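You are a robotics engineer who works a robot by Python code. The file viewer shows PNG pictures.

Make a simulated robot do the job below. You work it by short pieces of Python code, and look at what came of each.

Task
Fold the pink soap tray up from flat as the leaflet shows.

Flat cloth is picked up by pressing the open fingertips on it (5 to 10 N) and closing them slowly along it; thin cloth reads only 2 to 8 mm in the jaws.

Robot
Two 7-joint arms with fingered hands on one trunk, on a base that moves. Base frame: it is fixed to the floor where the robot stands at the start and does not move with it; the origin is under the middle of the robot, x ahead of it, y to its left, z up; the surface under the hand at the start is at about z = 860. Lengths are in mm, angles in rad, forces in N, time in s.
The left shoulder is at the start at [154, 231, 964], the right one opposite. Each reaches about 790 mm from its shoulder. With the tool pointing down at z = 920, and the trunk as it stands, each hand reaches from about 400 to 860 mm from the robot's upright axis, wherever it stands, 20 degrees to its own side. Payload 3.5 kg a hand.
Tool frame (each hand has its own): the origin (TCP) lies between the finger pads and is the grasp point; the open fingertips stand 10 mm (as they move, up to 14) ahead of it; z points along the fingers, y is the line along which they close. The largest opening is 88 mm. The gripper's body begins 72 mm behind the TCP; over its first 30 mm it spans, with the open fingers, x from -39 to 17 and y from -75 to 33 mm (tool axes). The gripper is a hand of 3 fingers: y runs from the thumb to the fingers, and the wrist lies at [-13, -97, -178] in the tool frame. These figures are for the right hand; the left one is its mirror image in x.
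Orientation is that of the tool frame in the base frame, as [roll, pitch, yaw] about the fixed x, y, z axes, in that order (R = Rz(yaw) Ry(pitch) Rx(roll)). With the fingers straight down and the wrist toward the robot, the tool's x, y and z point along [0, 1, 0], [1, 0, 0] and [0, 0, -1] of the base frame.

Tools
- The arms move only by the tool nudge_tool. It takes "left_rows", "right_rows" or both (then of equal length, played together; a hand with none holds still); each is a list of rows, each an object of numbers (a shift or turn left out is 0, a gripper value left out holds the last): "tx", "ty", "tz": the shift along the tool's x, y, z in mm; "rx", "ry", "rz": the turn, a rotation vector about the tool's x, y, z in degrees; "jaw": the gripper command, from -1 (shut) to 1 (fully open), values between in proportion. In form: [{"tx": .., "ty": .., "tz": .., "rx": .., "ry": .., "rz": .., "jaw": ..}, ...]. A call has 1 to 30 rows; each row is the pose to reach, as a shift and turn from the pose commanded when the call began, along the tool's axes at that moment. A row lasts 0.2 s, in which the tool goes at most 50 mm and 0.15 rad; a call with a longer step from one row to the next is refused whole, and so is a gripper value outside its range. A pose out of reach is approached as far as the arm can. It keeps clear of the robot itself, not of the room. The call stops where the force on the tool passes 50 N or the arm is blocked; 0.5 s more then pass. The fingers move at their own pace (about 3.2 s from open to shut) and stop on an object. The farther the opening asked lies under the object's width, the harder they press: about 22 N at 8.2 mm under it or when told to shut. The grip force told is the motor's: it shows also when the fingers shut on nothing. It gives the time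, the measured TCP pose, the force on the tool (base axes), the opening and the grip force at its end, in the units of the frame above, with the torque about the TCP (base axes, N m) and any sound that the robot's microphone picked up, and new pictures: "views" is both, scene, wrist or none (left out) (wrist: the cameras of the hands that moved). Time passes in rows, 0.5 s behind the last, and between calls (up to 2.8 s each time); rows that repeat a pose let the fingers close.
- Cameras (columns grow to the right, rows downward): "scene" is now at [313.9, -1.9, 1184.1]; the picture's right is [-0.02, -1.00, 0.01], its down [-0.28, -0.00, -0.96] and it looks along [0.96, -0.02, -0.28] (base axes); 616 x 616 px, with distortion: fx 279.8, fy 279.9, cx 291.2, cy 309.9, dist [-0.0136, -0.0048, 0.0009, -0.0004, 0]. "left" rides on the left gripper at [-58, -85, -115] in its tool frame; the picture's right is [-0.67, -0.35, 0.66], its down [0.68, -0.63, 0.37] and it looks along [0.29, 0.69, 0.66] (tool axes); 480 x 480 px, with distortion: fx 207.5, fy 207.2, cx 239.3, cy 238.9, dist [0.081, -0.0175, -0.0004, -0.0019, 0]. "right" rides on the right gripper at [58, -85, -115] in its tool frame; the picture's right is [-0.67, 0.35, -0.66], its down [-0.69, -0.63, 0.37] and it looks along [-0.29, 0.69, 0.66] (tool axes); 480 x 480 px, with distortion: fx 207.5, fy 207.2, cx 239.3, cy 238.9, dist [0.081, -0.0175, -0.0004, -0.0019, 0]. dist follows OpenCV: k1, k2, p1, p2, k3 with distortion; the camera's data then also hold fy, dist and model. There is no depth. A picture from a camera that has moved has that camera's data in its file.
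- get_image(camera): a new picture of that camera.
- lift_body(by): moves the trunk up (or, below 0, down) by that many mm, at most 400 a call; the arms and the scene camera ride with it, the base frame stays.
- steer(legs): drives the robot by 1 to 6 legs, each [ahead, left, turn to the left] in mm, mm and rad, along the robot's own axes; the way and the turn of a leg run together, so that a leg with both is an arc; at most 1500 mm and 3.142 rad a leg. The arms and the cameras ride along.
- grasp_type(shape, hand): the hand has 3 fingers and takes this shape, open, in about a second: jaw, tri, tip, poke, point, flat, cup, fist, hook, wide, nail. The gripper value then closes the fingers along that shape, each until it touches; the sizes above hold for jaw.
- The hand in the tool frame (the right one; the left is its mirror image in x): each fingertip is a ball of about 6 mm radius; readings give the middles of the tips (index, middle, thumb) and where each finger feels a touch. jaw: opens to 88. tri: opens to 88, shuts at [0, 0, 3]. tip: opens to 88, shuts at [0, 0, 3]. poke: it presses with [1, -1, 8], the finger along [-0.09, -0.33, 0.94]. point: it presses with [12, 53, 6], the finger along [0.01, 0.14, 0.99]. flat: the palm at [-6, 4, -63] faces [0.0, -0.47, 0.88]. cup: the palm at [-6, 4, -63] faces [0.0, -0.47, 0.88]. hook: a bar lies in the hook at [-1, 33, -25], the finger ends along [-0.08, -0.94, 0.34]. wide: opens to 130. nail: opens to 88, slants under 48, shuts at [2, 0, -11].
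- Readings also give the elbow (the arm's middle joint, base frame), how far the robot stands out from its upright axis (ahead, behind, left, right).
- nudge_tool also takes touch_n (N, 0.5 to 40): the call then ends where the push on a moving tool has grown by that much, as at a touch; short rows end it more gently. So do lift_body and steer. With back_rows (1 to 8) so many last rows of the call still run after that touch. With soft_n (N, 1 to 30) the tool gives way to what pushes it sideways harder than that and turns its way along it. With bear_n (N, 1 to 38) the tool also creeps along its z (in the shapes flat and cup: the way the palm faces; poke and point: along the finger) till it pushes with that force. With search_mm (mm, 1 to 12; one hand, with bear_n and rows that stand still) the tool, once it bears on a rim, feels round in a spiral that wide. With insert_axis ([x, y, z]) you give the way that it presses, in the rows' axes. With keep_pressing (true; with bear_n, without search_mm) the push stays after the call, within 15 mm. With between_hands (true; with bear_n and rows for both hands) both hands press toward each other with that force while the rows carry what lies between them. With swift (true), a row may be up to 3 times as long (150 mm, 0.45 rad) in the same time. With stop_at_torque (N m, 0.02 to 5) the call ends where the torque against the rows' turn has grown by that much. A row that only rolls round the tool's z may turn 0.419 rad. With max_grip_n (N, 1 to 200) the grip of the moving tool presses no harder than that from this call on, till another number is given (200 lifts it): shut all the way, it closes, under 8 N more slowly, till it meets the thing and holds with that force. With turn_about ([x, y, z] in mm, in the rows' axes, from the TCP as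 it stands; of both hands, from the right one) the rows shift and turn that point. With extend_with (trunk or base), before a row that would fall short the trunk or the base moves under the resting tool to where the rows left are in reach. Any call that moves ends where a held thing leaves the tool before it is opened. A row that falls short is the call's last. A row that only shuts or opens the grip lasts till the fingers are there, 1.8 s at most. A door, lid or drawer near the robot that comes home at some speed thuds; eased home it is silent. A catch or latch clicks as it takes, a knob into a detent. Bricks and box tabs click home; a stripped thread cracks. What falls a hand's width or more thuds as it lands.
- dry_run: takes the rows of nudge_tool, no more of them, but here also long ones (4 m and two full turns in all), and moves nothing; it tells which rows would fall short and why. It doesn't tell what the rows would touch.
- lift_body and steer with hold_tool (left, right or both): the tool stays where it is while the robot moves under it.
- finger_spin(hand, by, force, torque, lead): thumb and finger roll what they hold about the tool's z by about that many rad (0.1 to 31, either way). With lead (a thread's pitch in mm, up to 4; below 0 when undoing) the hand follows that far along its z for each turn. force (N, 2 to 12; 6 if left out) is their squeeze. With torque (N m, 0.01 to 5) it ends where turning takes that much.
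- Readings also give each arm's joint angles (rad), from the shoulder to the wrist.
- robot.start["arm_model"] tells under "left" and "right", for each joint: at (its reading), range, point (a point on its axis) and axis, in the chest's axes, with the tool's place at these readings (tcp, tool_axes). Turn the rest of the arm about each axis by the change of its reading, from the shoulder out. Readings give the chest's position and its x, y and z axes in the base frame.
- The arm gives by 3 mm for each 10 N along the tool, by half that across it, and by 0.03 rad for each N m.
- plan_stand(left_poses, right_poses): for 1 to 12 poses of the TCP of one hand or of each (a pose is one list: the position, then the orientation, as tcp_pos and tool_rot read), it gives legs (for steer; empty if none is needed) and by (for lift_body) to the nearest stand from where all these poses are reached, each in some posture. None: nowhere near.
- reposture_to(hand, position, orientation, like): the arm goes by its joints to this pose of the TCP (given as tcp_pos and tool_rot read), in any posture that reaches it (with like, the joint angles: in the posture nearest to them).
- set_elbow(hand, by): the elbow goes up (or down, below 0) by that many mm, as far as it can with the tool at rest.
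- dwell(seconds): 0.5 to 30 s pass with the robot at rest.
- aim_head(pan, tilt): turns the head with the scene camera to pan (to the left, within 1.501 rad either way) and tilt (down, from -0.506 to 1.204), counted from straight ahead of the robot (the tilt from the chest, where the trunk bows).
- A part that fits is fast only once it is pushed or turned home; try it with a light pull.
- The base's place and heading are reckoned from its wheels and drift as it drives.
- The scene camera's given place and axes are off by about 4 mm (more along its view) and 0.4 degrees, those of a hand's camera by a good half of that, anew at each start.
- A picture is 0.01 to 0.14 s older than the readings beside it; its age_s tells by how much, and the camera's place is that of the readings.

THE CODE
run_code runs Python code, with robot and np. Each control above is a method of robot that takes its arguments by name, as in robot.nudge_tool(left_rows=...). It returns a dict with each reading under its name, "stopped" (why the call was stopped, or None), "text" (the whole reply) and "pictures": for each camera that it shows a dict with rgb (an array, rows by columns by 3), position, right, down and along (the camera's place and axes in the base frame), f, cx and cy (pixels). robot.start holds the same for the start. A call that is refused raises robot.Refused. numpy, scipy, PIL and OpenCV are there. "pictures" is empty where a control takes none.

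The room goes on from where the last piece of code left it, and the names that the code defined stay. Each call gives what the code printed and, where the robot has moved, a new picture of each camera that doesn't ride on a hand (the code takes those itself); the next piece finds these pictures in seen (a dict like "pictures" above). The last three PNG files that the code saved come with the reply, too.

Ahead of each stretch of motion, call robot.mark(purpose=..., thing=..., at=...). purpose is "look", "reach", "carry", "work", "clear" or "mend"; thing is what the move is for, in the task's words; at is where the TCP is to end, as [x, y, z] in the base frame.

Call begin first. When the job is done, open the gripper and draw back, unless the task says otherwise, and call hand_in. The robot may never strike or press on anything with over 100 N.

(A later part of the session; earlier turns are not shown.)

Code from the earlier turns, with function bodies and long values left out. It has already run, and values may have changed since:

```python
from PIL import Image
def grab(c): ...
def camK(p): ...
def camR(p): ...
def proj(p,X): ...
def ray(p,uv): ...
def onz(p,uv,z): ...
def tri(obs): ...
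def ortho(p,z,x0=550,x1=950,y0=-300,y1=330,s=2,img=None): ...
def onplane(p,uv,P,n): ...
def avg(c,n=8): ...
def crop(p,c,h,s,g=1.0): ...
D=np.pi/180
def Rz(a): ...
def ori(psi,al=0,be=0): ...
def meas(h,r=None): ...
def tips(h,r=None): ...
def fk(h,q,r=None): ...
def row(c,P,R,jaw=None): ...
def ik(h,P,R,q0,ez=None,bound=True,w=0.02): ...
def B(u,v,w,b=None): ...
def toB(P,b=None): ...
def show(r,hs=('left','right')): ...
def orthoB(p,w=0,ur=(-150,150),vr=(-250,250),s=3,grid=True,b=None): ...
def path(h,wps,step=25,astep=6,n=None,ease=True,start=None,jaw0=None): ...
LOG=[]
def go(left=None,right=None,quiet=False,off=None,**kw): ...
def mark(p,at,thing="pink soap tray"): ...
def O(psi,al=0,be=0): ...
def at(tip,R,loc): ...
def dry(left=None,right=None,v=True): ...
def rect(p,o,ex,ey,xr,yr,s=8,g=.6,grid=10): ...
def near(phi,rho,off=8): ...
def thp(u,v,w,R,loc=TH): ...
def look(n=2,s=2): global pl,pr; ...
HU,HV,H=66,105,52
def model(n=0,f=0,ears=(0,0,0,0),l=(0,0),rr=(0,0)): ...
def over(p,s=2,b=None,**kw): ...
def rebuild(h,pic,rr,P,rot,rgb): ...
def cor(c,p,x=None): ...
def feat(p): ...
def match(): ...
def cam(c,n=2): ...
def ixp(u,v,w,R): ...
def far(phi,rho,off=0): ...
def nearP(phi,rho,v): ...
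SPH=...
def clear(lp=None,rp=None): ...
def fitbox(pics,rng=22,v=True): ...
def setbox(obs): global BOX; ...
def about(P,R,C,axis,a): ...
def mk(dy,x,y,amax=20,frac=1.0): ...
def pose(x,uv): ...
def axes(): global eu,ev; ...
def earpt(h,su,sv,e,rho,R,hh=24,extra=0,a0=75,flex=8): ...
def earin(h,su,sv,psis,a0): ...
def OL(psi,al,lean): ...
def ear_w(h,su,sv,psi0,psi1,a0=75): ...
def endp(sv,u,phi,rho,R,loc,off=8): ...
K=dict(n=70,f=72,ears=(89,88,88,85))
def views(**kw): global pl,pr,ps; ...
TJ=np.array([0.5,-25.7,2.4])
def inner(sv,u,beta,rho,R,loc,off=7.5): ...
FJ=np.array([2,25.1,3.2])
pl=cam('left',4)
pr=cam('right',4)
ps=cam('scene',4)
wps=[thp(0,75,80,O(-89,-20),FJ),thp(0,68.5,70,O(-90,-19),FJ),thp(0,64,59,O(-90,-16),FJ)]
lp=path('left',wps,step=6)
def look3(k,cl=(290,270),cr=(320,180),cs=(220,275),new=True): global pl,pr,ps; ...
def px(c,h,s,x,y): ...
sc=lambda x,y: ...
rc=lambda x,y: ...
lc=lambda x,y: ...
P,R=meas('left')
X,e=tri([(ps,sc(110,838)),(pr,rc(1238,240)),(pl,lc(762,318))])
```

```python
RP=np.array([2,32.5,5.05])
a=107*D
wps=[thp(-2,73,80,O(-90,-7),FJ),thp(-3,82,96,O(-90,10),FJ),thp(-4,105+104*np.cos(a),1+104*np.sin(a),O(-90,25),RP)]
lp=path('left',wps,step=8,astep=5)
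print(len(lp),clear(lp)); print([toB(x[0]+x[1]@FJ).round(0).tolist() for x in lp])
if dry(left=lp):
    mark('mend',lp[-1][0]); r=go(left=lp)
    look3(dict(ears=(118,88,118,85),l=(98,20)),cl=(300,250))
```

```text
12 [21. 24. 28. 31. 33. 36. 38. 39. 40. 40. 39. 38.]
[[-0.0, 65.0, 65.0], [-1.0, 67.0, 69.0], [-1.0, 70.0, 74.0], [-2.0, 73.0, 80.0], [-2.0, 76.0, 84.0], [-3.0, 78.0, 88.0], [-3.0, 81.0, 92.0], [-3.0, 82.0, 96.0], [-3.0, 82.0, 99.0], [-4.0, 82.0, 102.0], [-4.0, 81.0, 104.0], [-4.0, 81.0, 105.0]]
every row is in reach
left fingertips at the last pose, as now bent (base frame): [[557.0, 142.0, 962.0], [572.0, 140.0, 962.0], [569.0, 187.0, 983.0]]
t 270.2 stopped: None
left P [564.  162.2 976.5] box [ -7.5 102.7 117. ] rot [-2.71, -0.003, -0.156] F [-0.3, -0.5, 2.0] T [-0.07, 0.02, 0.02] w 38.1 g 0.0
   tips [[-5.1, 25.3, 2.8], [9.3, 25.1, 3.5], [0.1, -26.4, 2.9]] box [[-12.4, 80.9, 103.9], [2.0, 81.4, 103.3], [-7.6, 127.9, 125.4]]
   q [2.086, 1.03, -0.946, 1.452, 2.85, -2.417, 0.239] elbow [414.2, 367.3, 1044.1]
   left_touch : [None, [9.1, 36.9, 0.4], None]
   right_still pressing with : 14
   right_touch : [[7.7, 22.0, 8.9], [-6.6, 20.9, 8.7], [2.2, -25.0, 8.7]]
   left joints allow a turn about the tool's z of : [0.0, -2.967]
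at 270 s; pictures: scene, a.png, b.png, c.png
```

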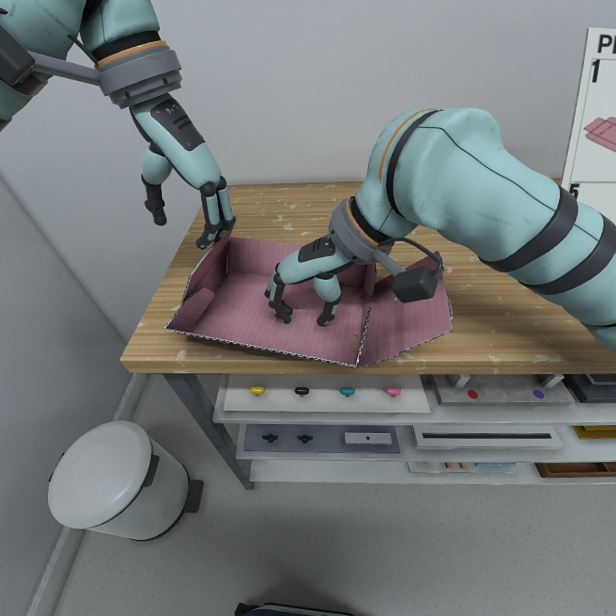

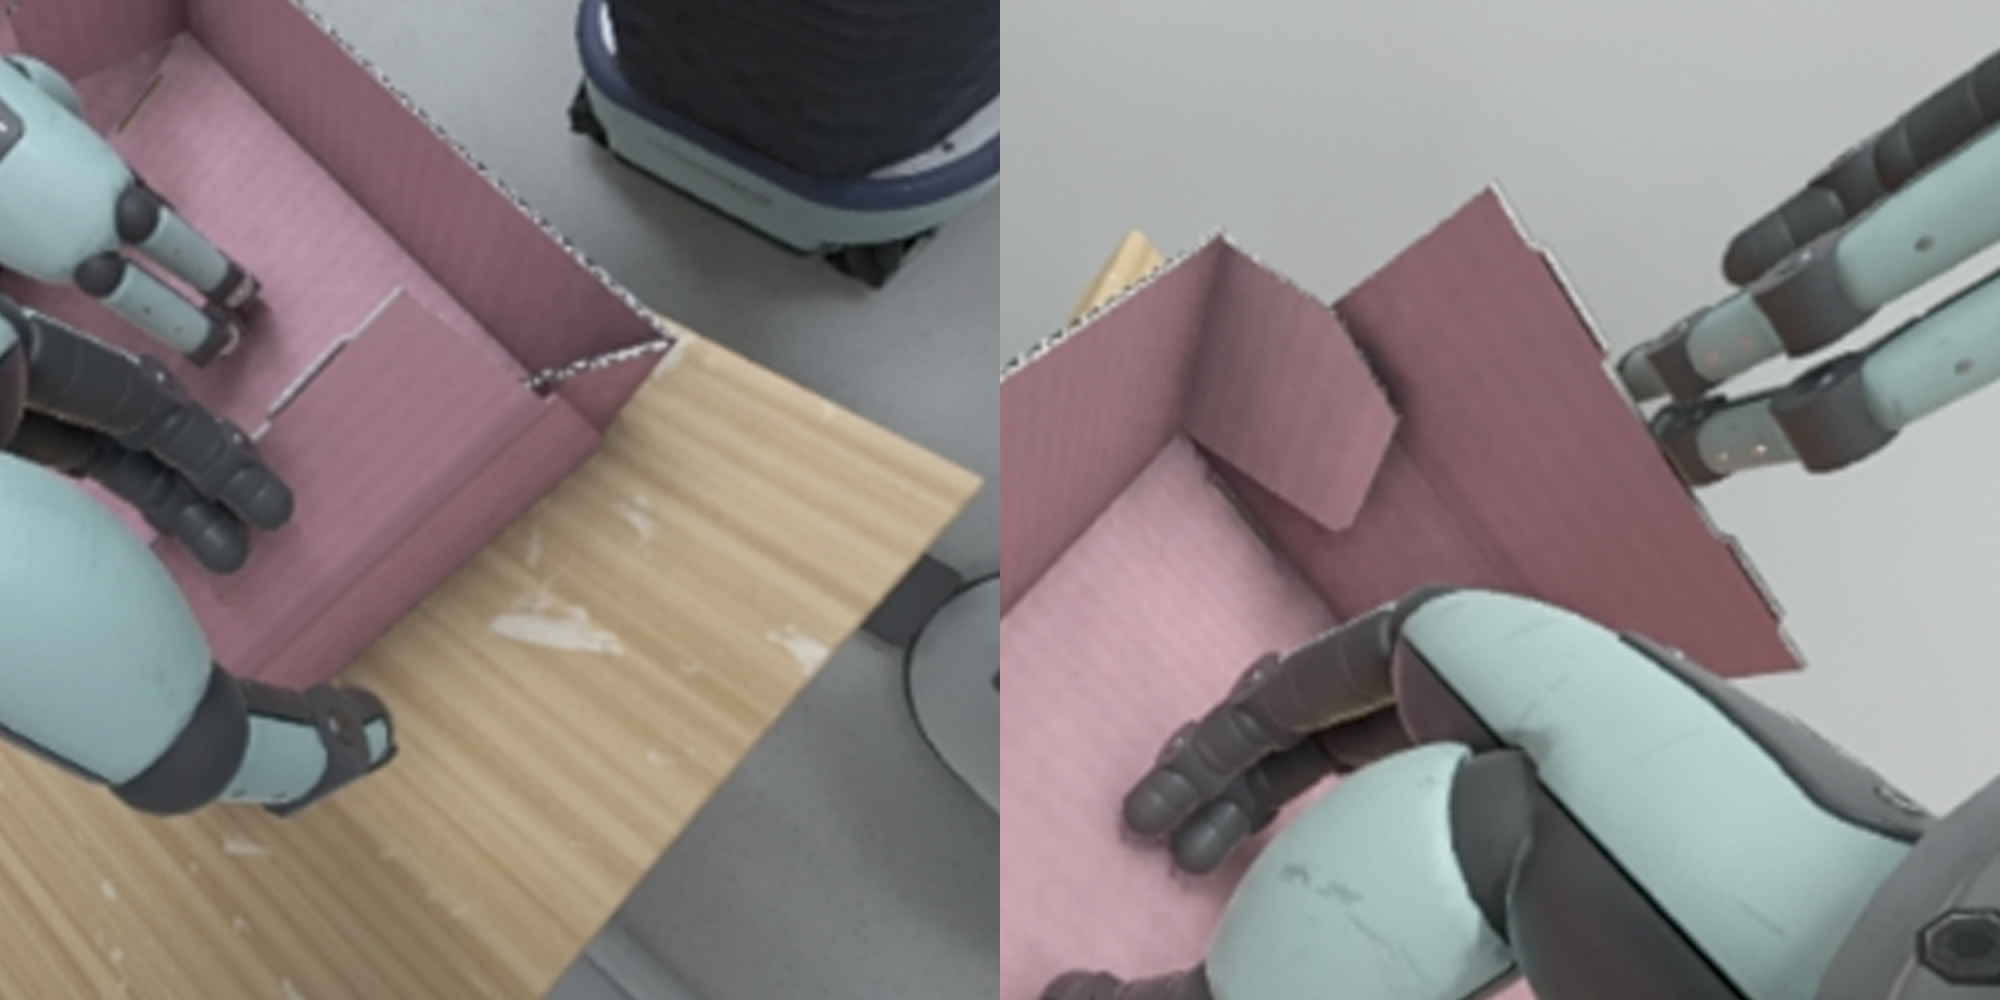

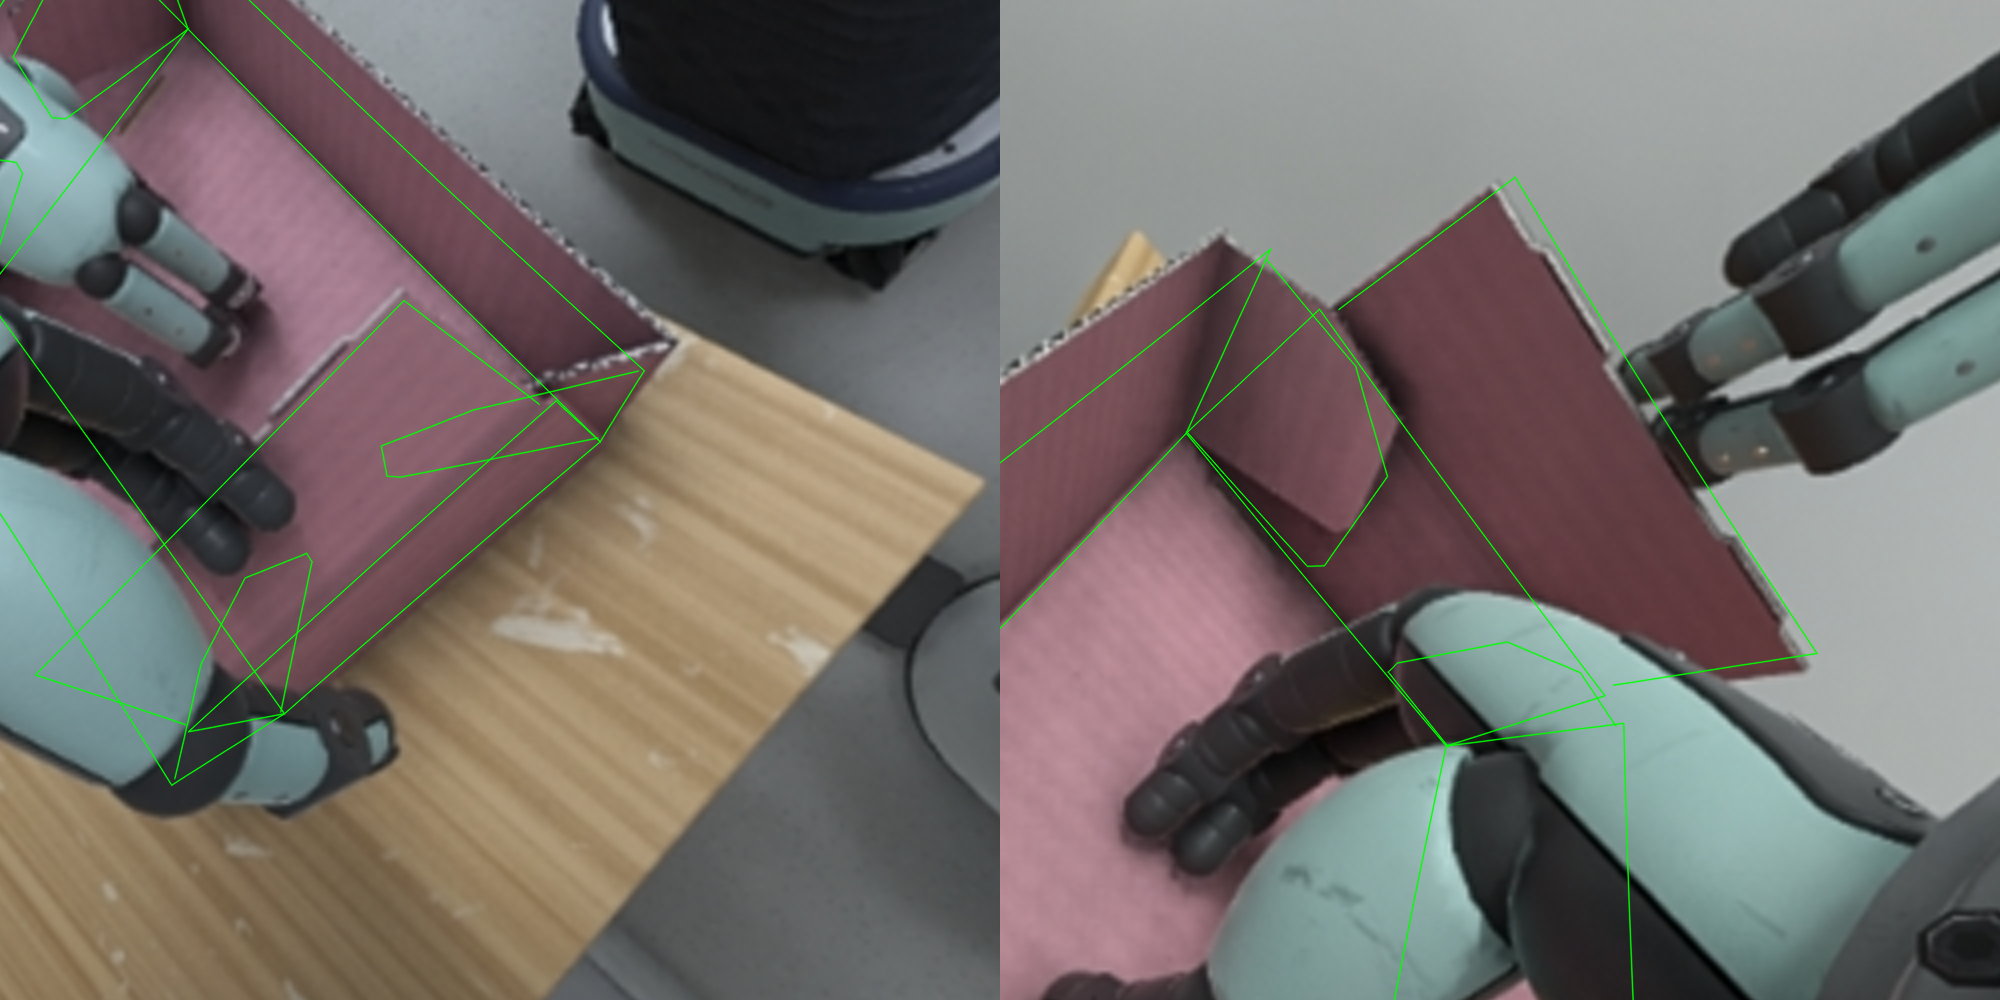

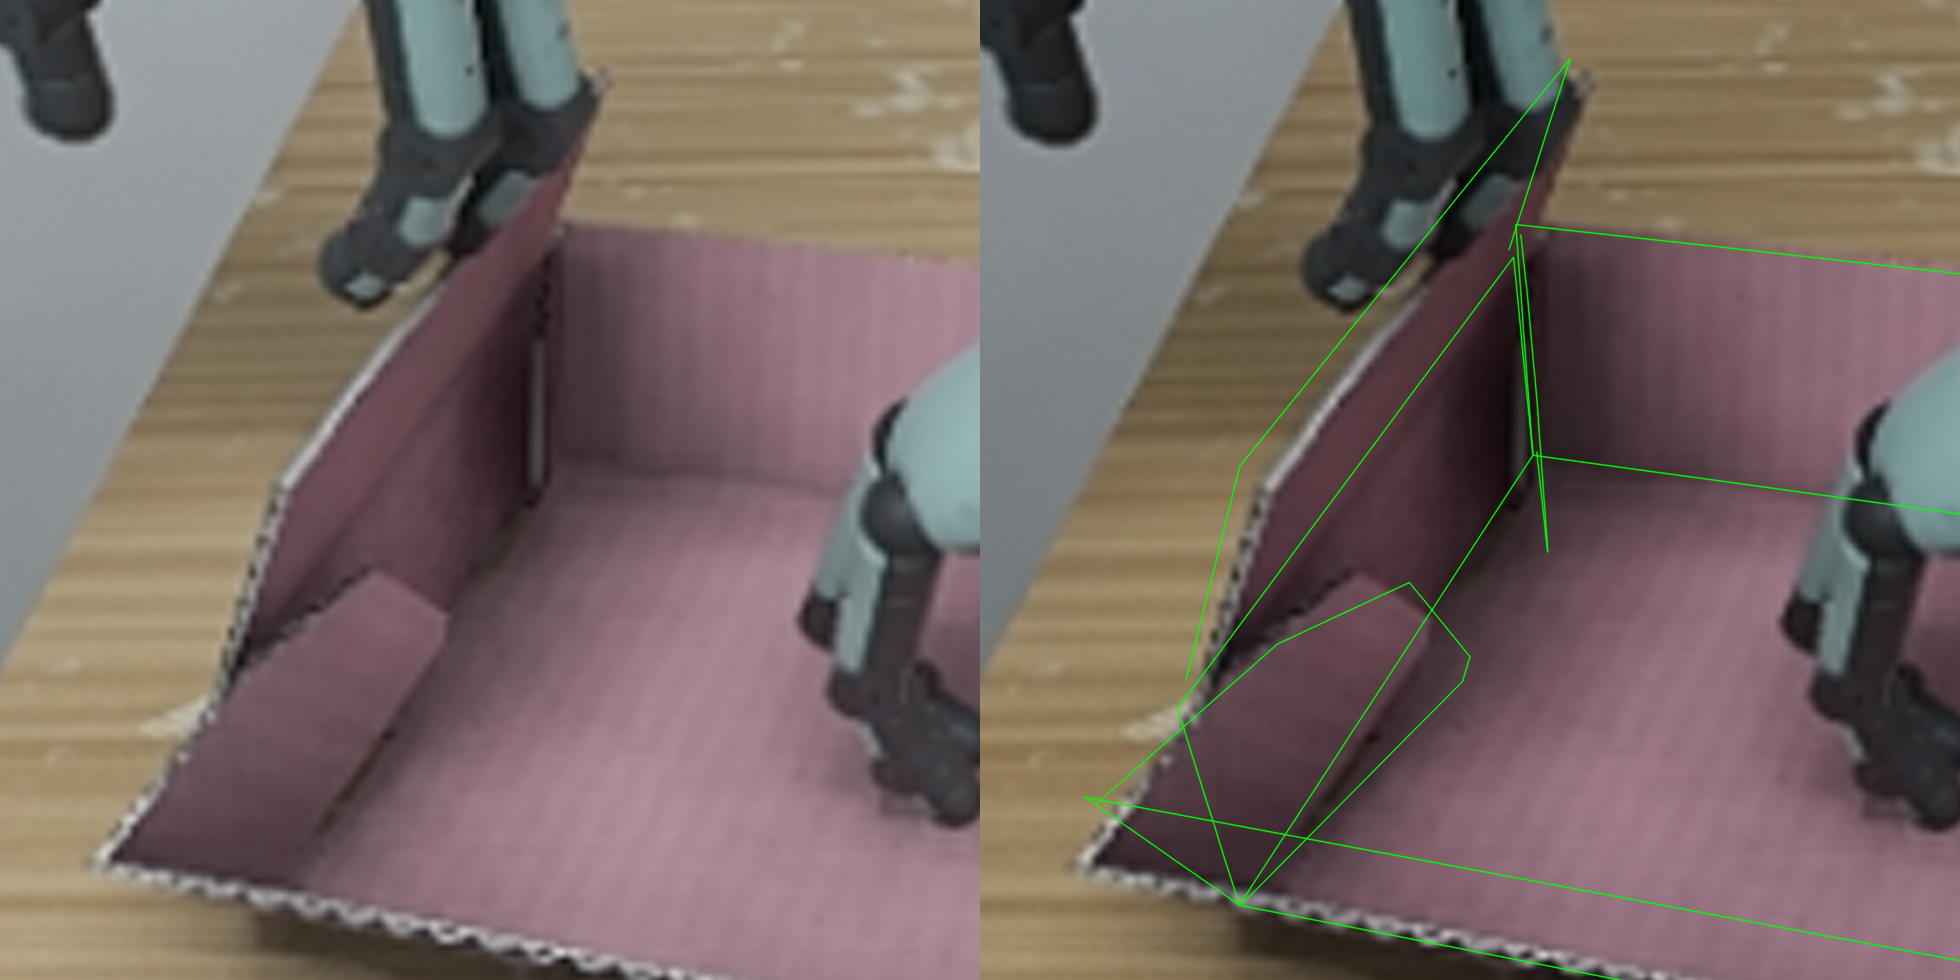

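```python
P,R=meas('left')
X,e=tri([(ps,sc(282,487)),(pr,rc(1495,185)),(pl,lc(402,289))]); print('tip corner',toB(X).round(1),e)
X2,e=tri([(ps,sc(603,72)),(pr,rc(1805,665))]); print('tip corner',toB(X2).round(1),e)
Xm=(X+X2)/2; print(((Xm-P)@R).round(1))
X,e=tri([(ps,sc(103,862)),(pr,rc(1223,232)),(pl,lc(678,340))]); print('wall corner',toB(X).round(1),e)
X,e=tri([(ps,sc(375,570)),(pr,rc(1400,415))]); print('ear tip top',toB(X).round(1),e)
X,e=tri([(ps,sc(447,618)),(pr,rc(1350,527))]); print('ear tip bot',toB(X).round(1),e)
EP=(B(-4,68,100)-P)@R; print(EP)
wps=[thp(-4,60.5,93.5,O(-90,25),EP),thp(-4,53.5,85,O(-90,25),EP),thp(-4,48.5,76,O(-90,23),EP),thp(-4,46,68,O(-90,20),EP)]
lp=path('left',wps,step=5,astep=5)
print(len(lp),clear(lp)); print([toB(x[0]+x[1]@FJ).round(0).tolist() for x in lp])
if dry(left=lp):
    mark('work',lp[-1][0]); r=go(left=lp,touch_n=4)
    look3(dict(n=60,f=66,ears=(120,88,120,85),l=(99,68)),cl=(300,250))
```

```text
tip corner [-61.   69.4  99.3] [0.5, 0.4, 0.4]
tip corner [60.2 69.6 99.6] [0.5, 0.5]
[ 6.9 37.5  2.1]
wall corner [-93.1 103.5  43.5] [1.6, 0.6, 1.3]
ear tip top [-36.8  78.   60.8] [0.2, 0.2]
ear tip bot [-20.9  79.6  34.5] [0.1, 0.1]
[ 3.27 38.67  0.92]
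11 [36. 33. 30. 26. 23. 20. 18. 15. 12. 10.  9.]
[[-5.0, 79.0, 102.0], [-5.0, 77.0, 100.0], [-5.0, 74.0, 97.0], [-5.0, 70.0, 94.0], [-5.0, 68.0, 90.0], [-5.0, 66.0, 87.0], [-5.0, 64.0, 83.0], [-5.0, 62.0, 79.0], [-5.0, 61.0, 76.0], [-5.0, 60.0, 73.0], [-5.0, 60.0, 70.0]]
every row is in reach
left fingertips at the last pose, as now bent (base frame): [[553.0, 121.0, 929.0], [567.0, 119.0, 929.0], [566.0, 167.0, 946.0]]
t 272.8 stopped: None
left P [561.  141.8 940.7] box [-7.2 82.1 81.2] rot [-2.793, 0.001, -0.167] F [-1.0, -0.6, 2.4] T [-0.01, 0.01, -0.04] w 38.0 g 0.1
   tips [[-5.1, 25.3, 2.8], [9.3, 25.1, 3.5], [0.1, -26.4, 2.9]] box [[-12.4, 59.3, 69.9], [2.0, 59.7, 69.3], [-6.9, 107.9, 87.5]]
   q [1.95, 1.004, -0.848, 1.532, 2.728, -2.286, 0.19] elbow [421.6, 369.3, 1008.8]
   left_touch : [[-6.5, 25.7, 9.9], [6.0, 29.8, 7.4], None]
   right_still pressing with : 14
   right_touch : [[8.3, 21.5, 8.7], [-7.1, 20.6, 8.8], [2.8, -24.9, 9.3]]
   left joints allow a turn about the tool's z of : [0.175, -2.443]
at 273 s; pictures: scene, a.png, b.png, c.png
```

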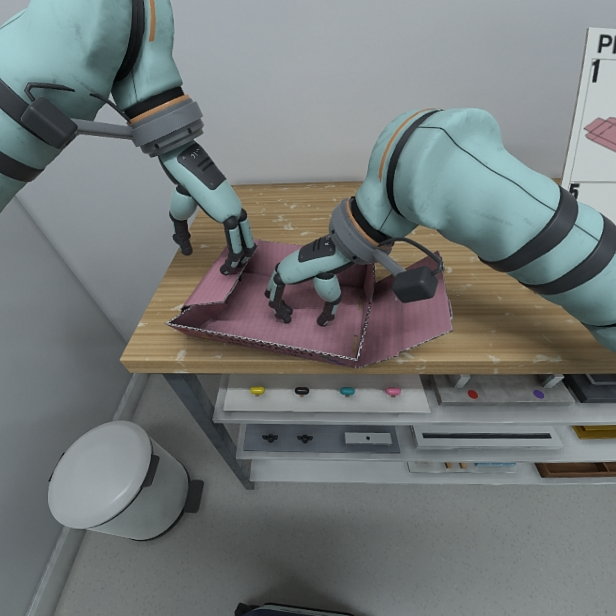

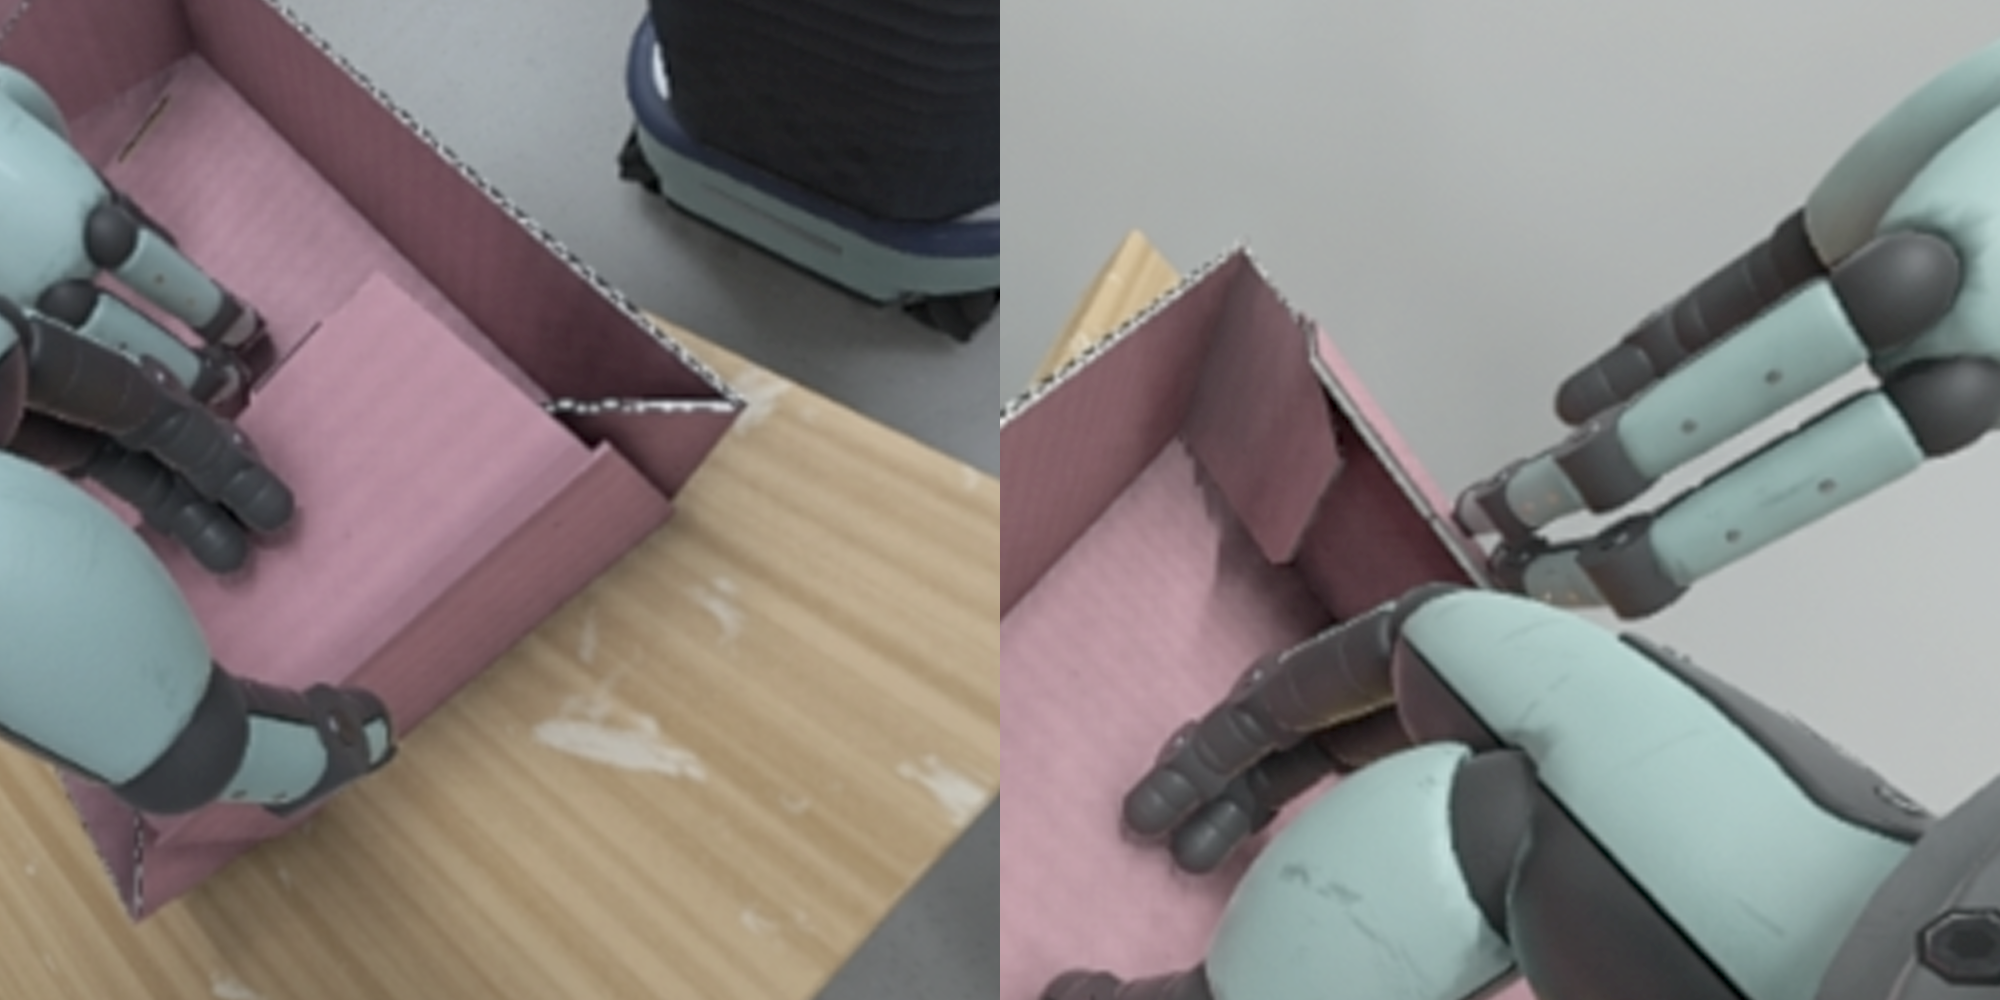

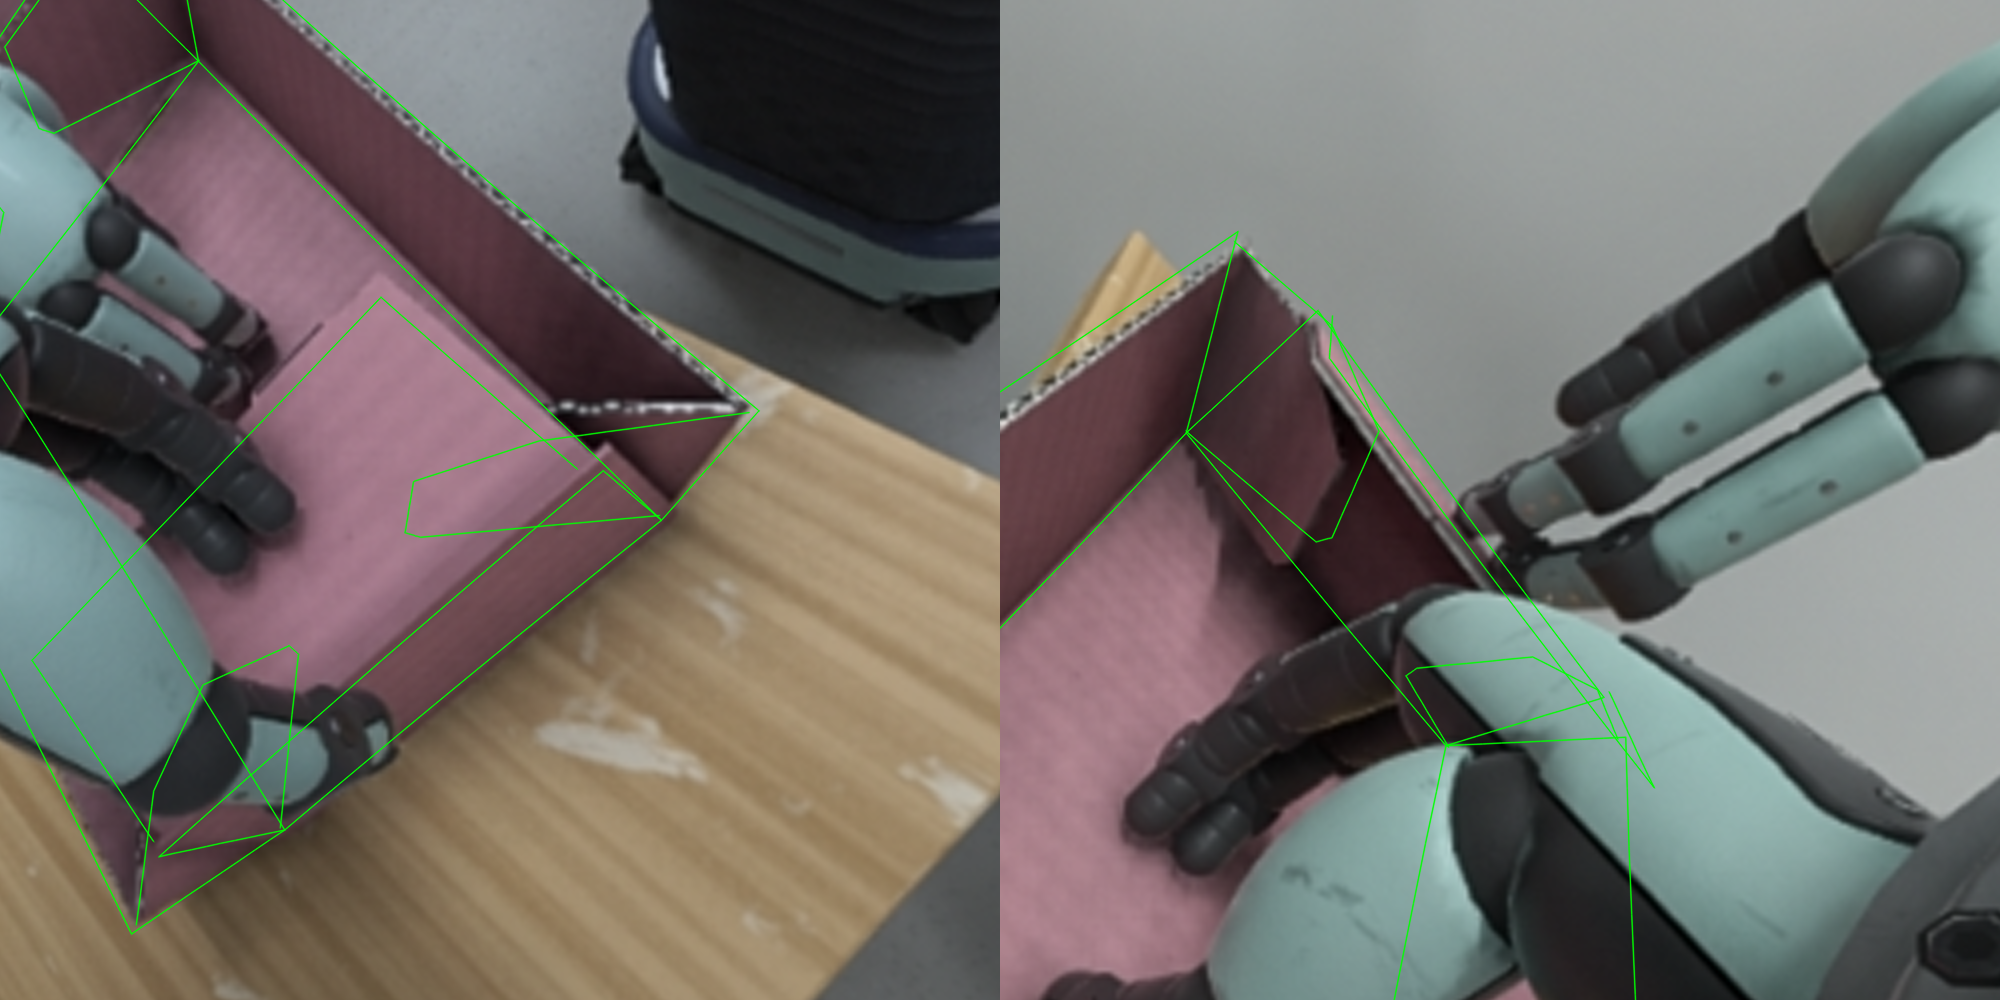

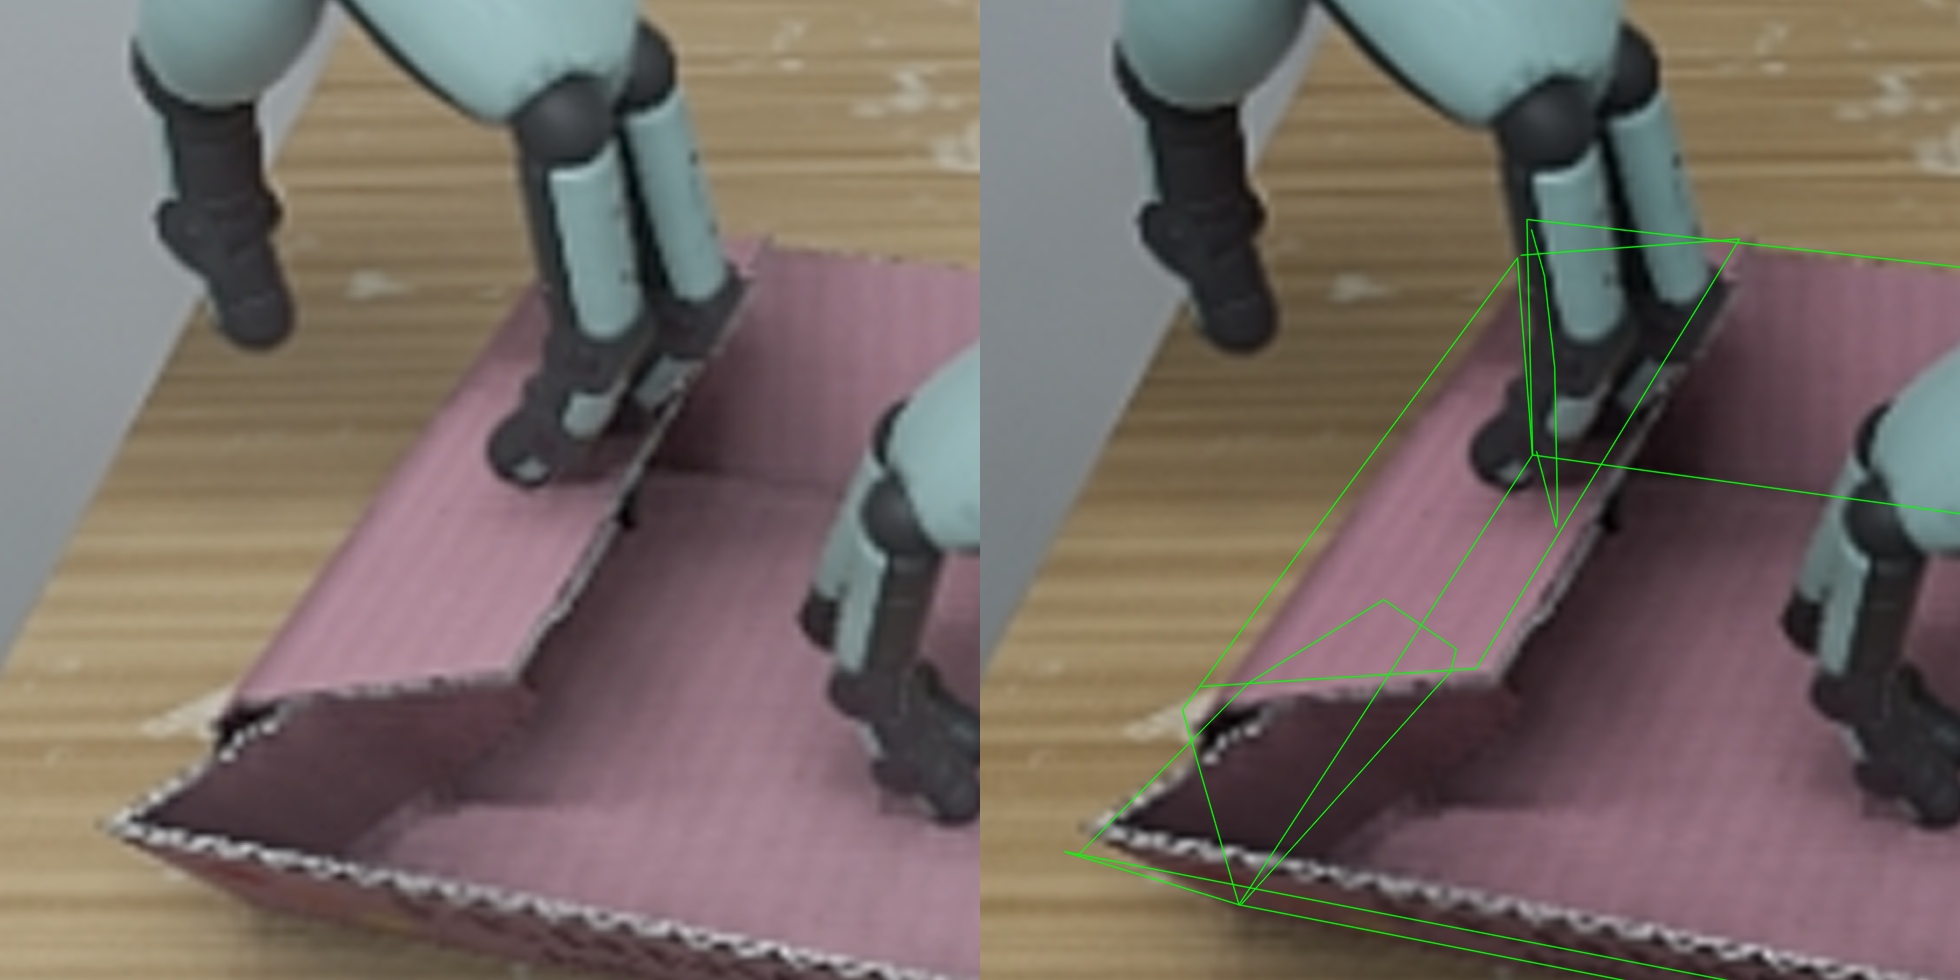

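```python
for r_ in LOG:
    for h in('left','right'):
        if r_[h+'_grip_width']>92: print(h,r_['t'],r_[h+'_grip_width'],r_[h+'_fingertips'])
pl=cam('left',4);pr=cam('right',4);ps=cam('scene',4)
obs=fitbox([pl,pr,ps],8)
k={**K,**dict(n=66,f=71,ears=(130,88,128,85),l=(102,66))}
Image.fromarray(np.hstack([over(pl,**k),over(pr,**k)])).save('a.png')
Image.fromarray(over(ps,s=3,**k)[500:1300,200:1600]).save('b.png')
Image.fromarray(np.hstack([crop(pr,(125,355),125,4,.8),crop(pl,(200,120),100,5,.8)])).save('c.png')
for psi in(-10,-25,-40):
    print(psi); dry(right=path('right',[(B(-20,-50,85),O(80,0)),(B(-30,-76,70),O(psi,0)),(B(-28,-82,45),O(psi,0))]))
```

```text
[[ -35.  -101.4  -37.4 -103.6    0.8]
 [ -35.  -101.4  -39.7  -96.9    0.7]
 [  35.  -101.4   35.  -103.2    1. ]
 [ -35.  -101.4  -35.7 -101.6    0.9]
 [  35.  -101.4   34.3 -101.6    0.9]]
-10
every row is in reach
right fingertips at the last pose, as now bent (base frame): [[534.0, -19.0, 897.0], [532.0, -33.0, 897.0], [492.0, -9.0, 898.0]]
-25
every row is in reach
right fingertips at the last pose, as now bent (base frame): [[533.0, -24.0, 897.0], [527.0, -37.0, 897.0], [495.0, -4.0, 898.0]]
-40
every row is in reach
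right fingertips at the last pose, as now bent (base frame): [[530.0, -29.0, 897.0], [521.0, -40.0, 897.0], [499.0, 0.0, 898.0]]
at 273 s; pictures: scene, a.png, b.png, c.png
```

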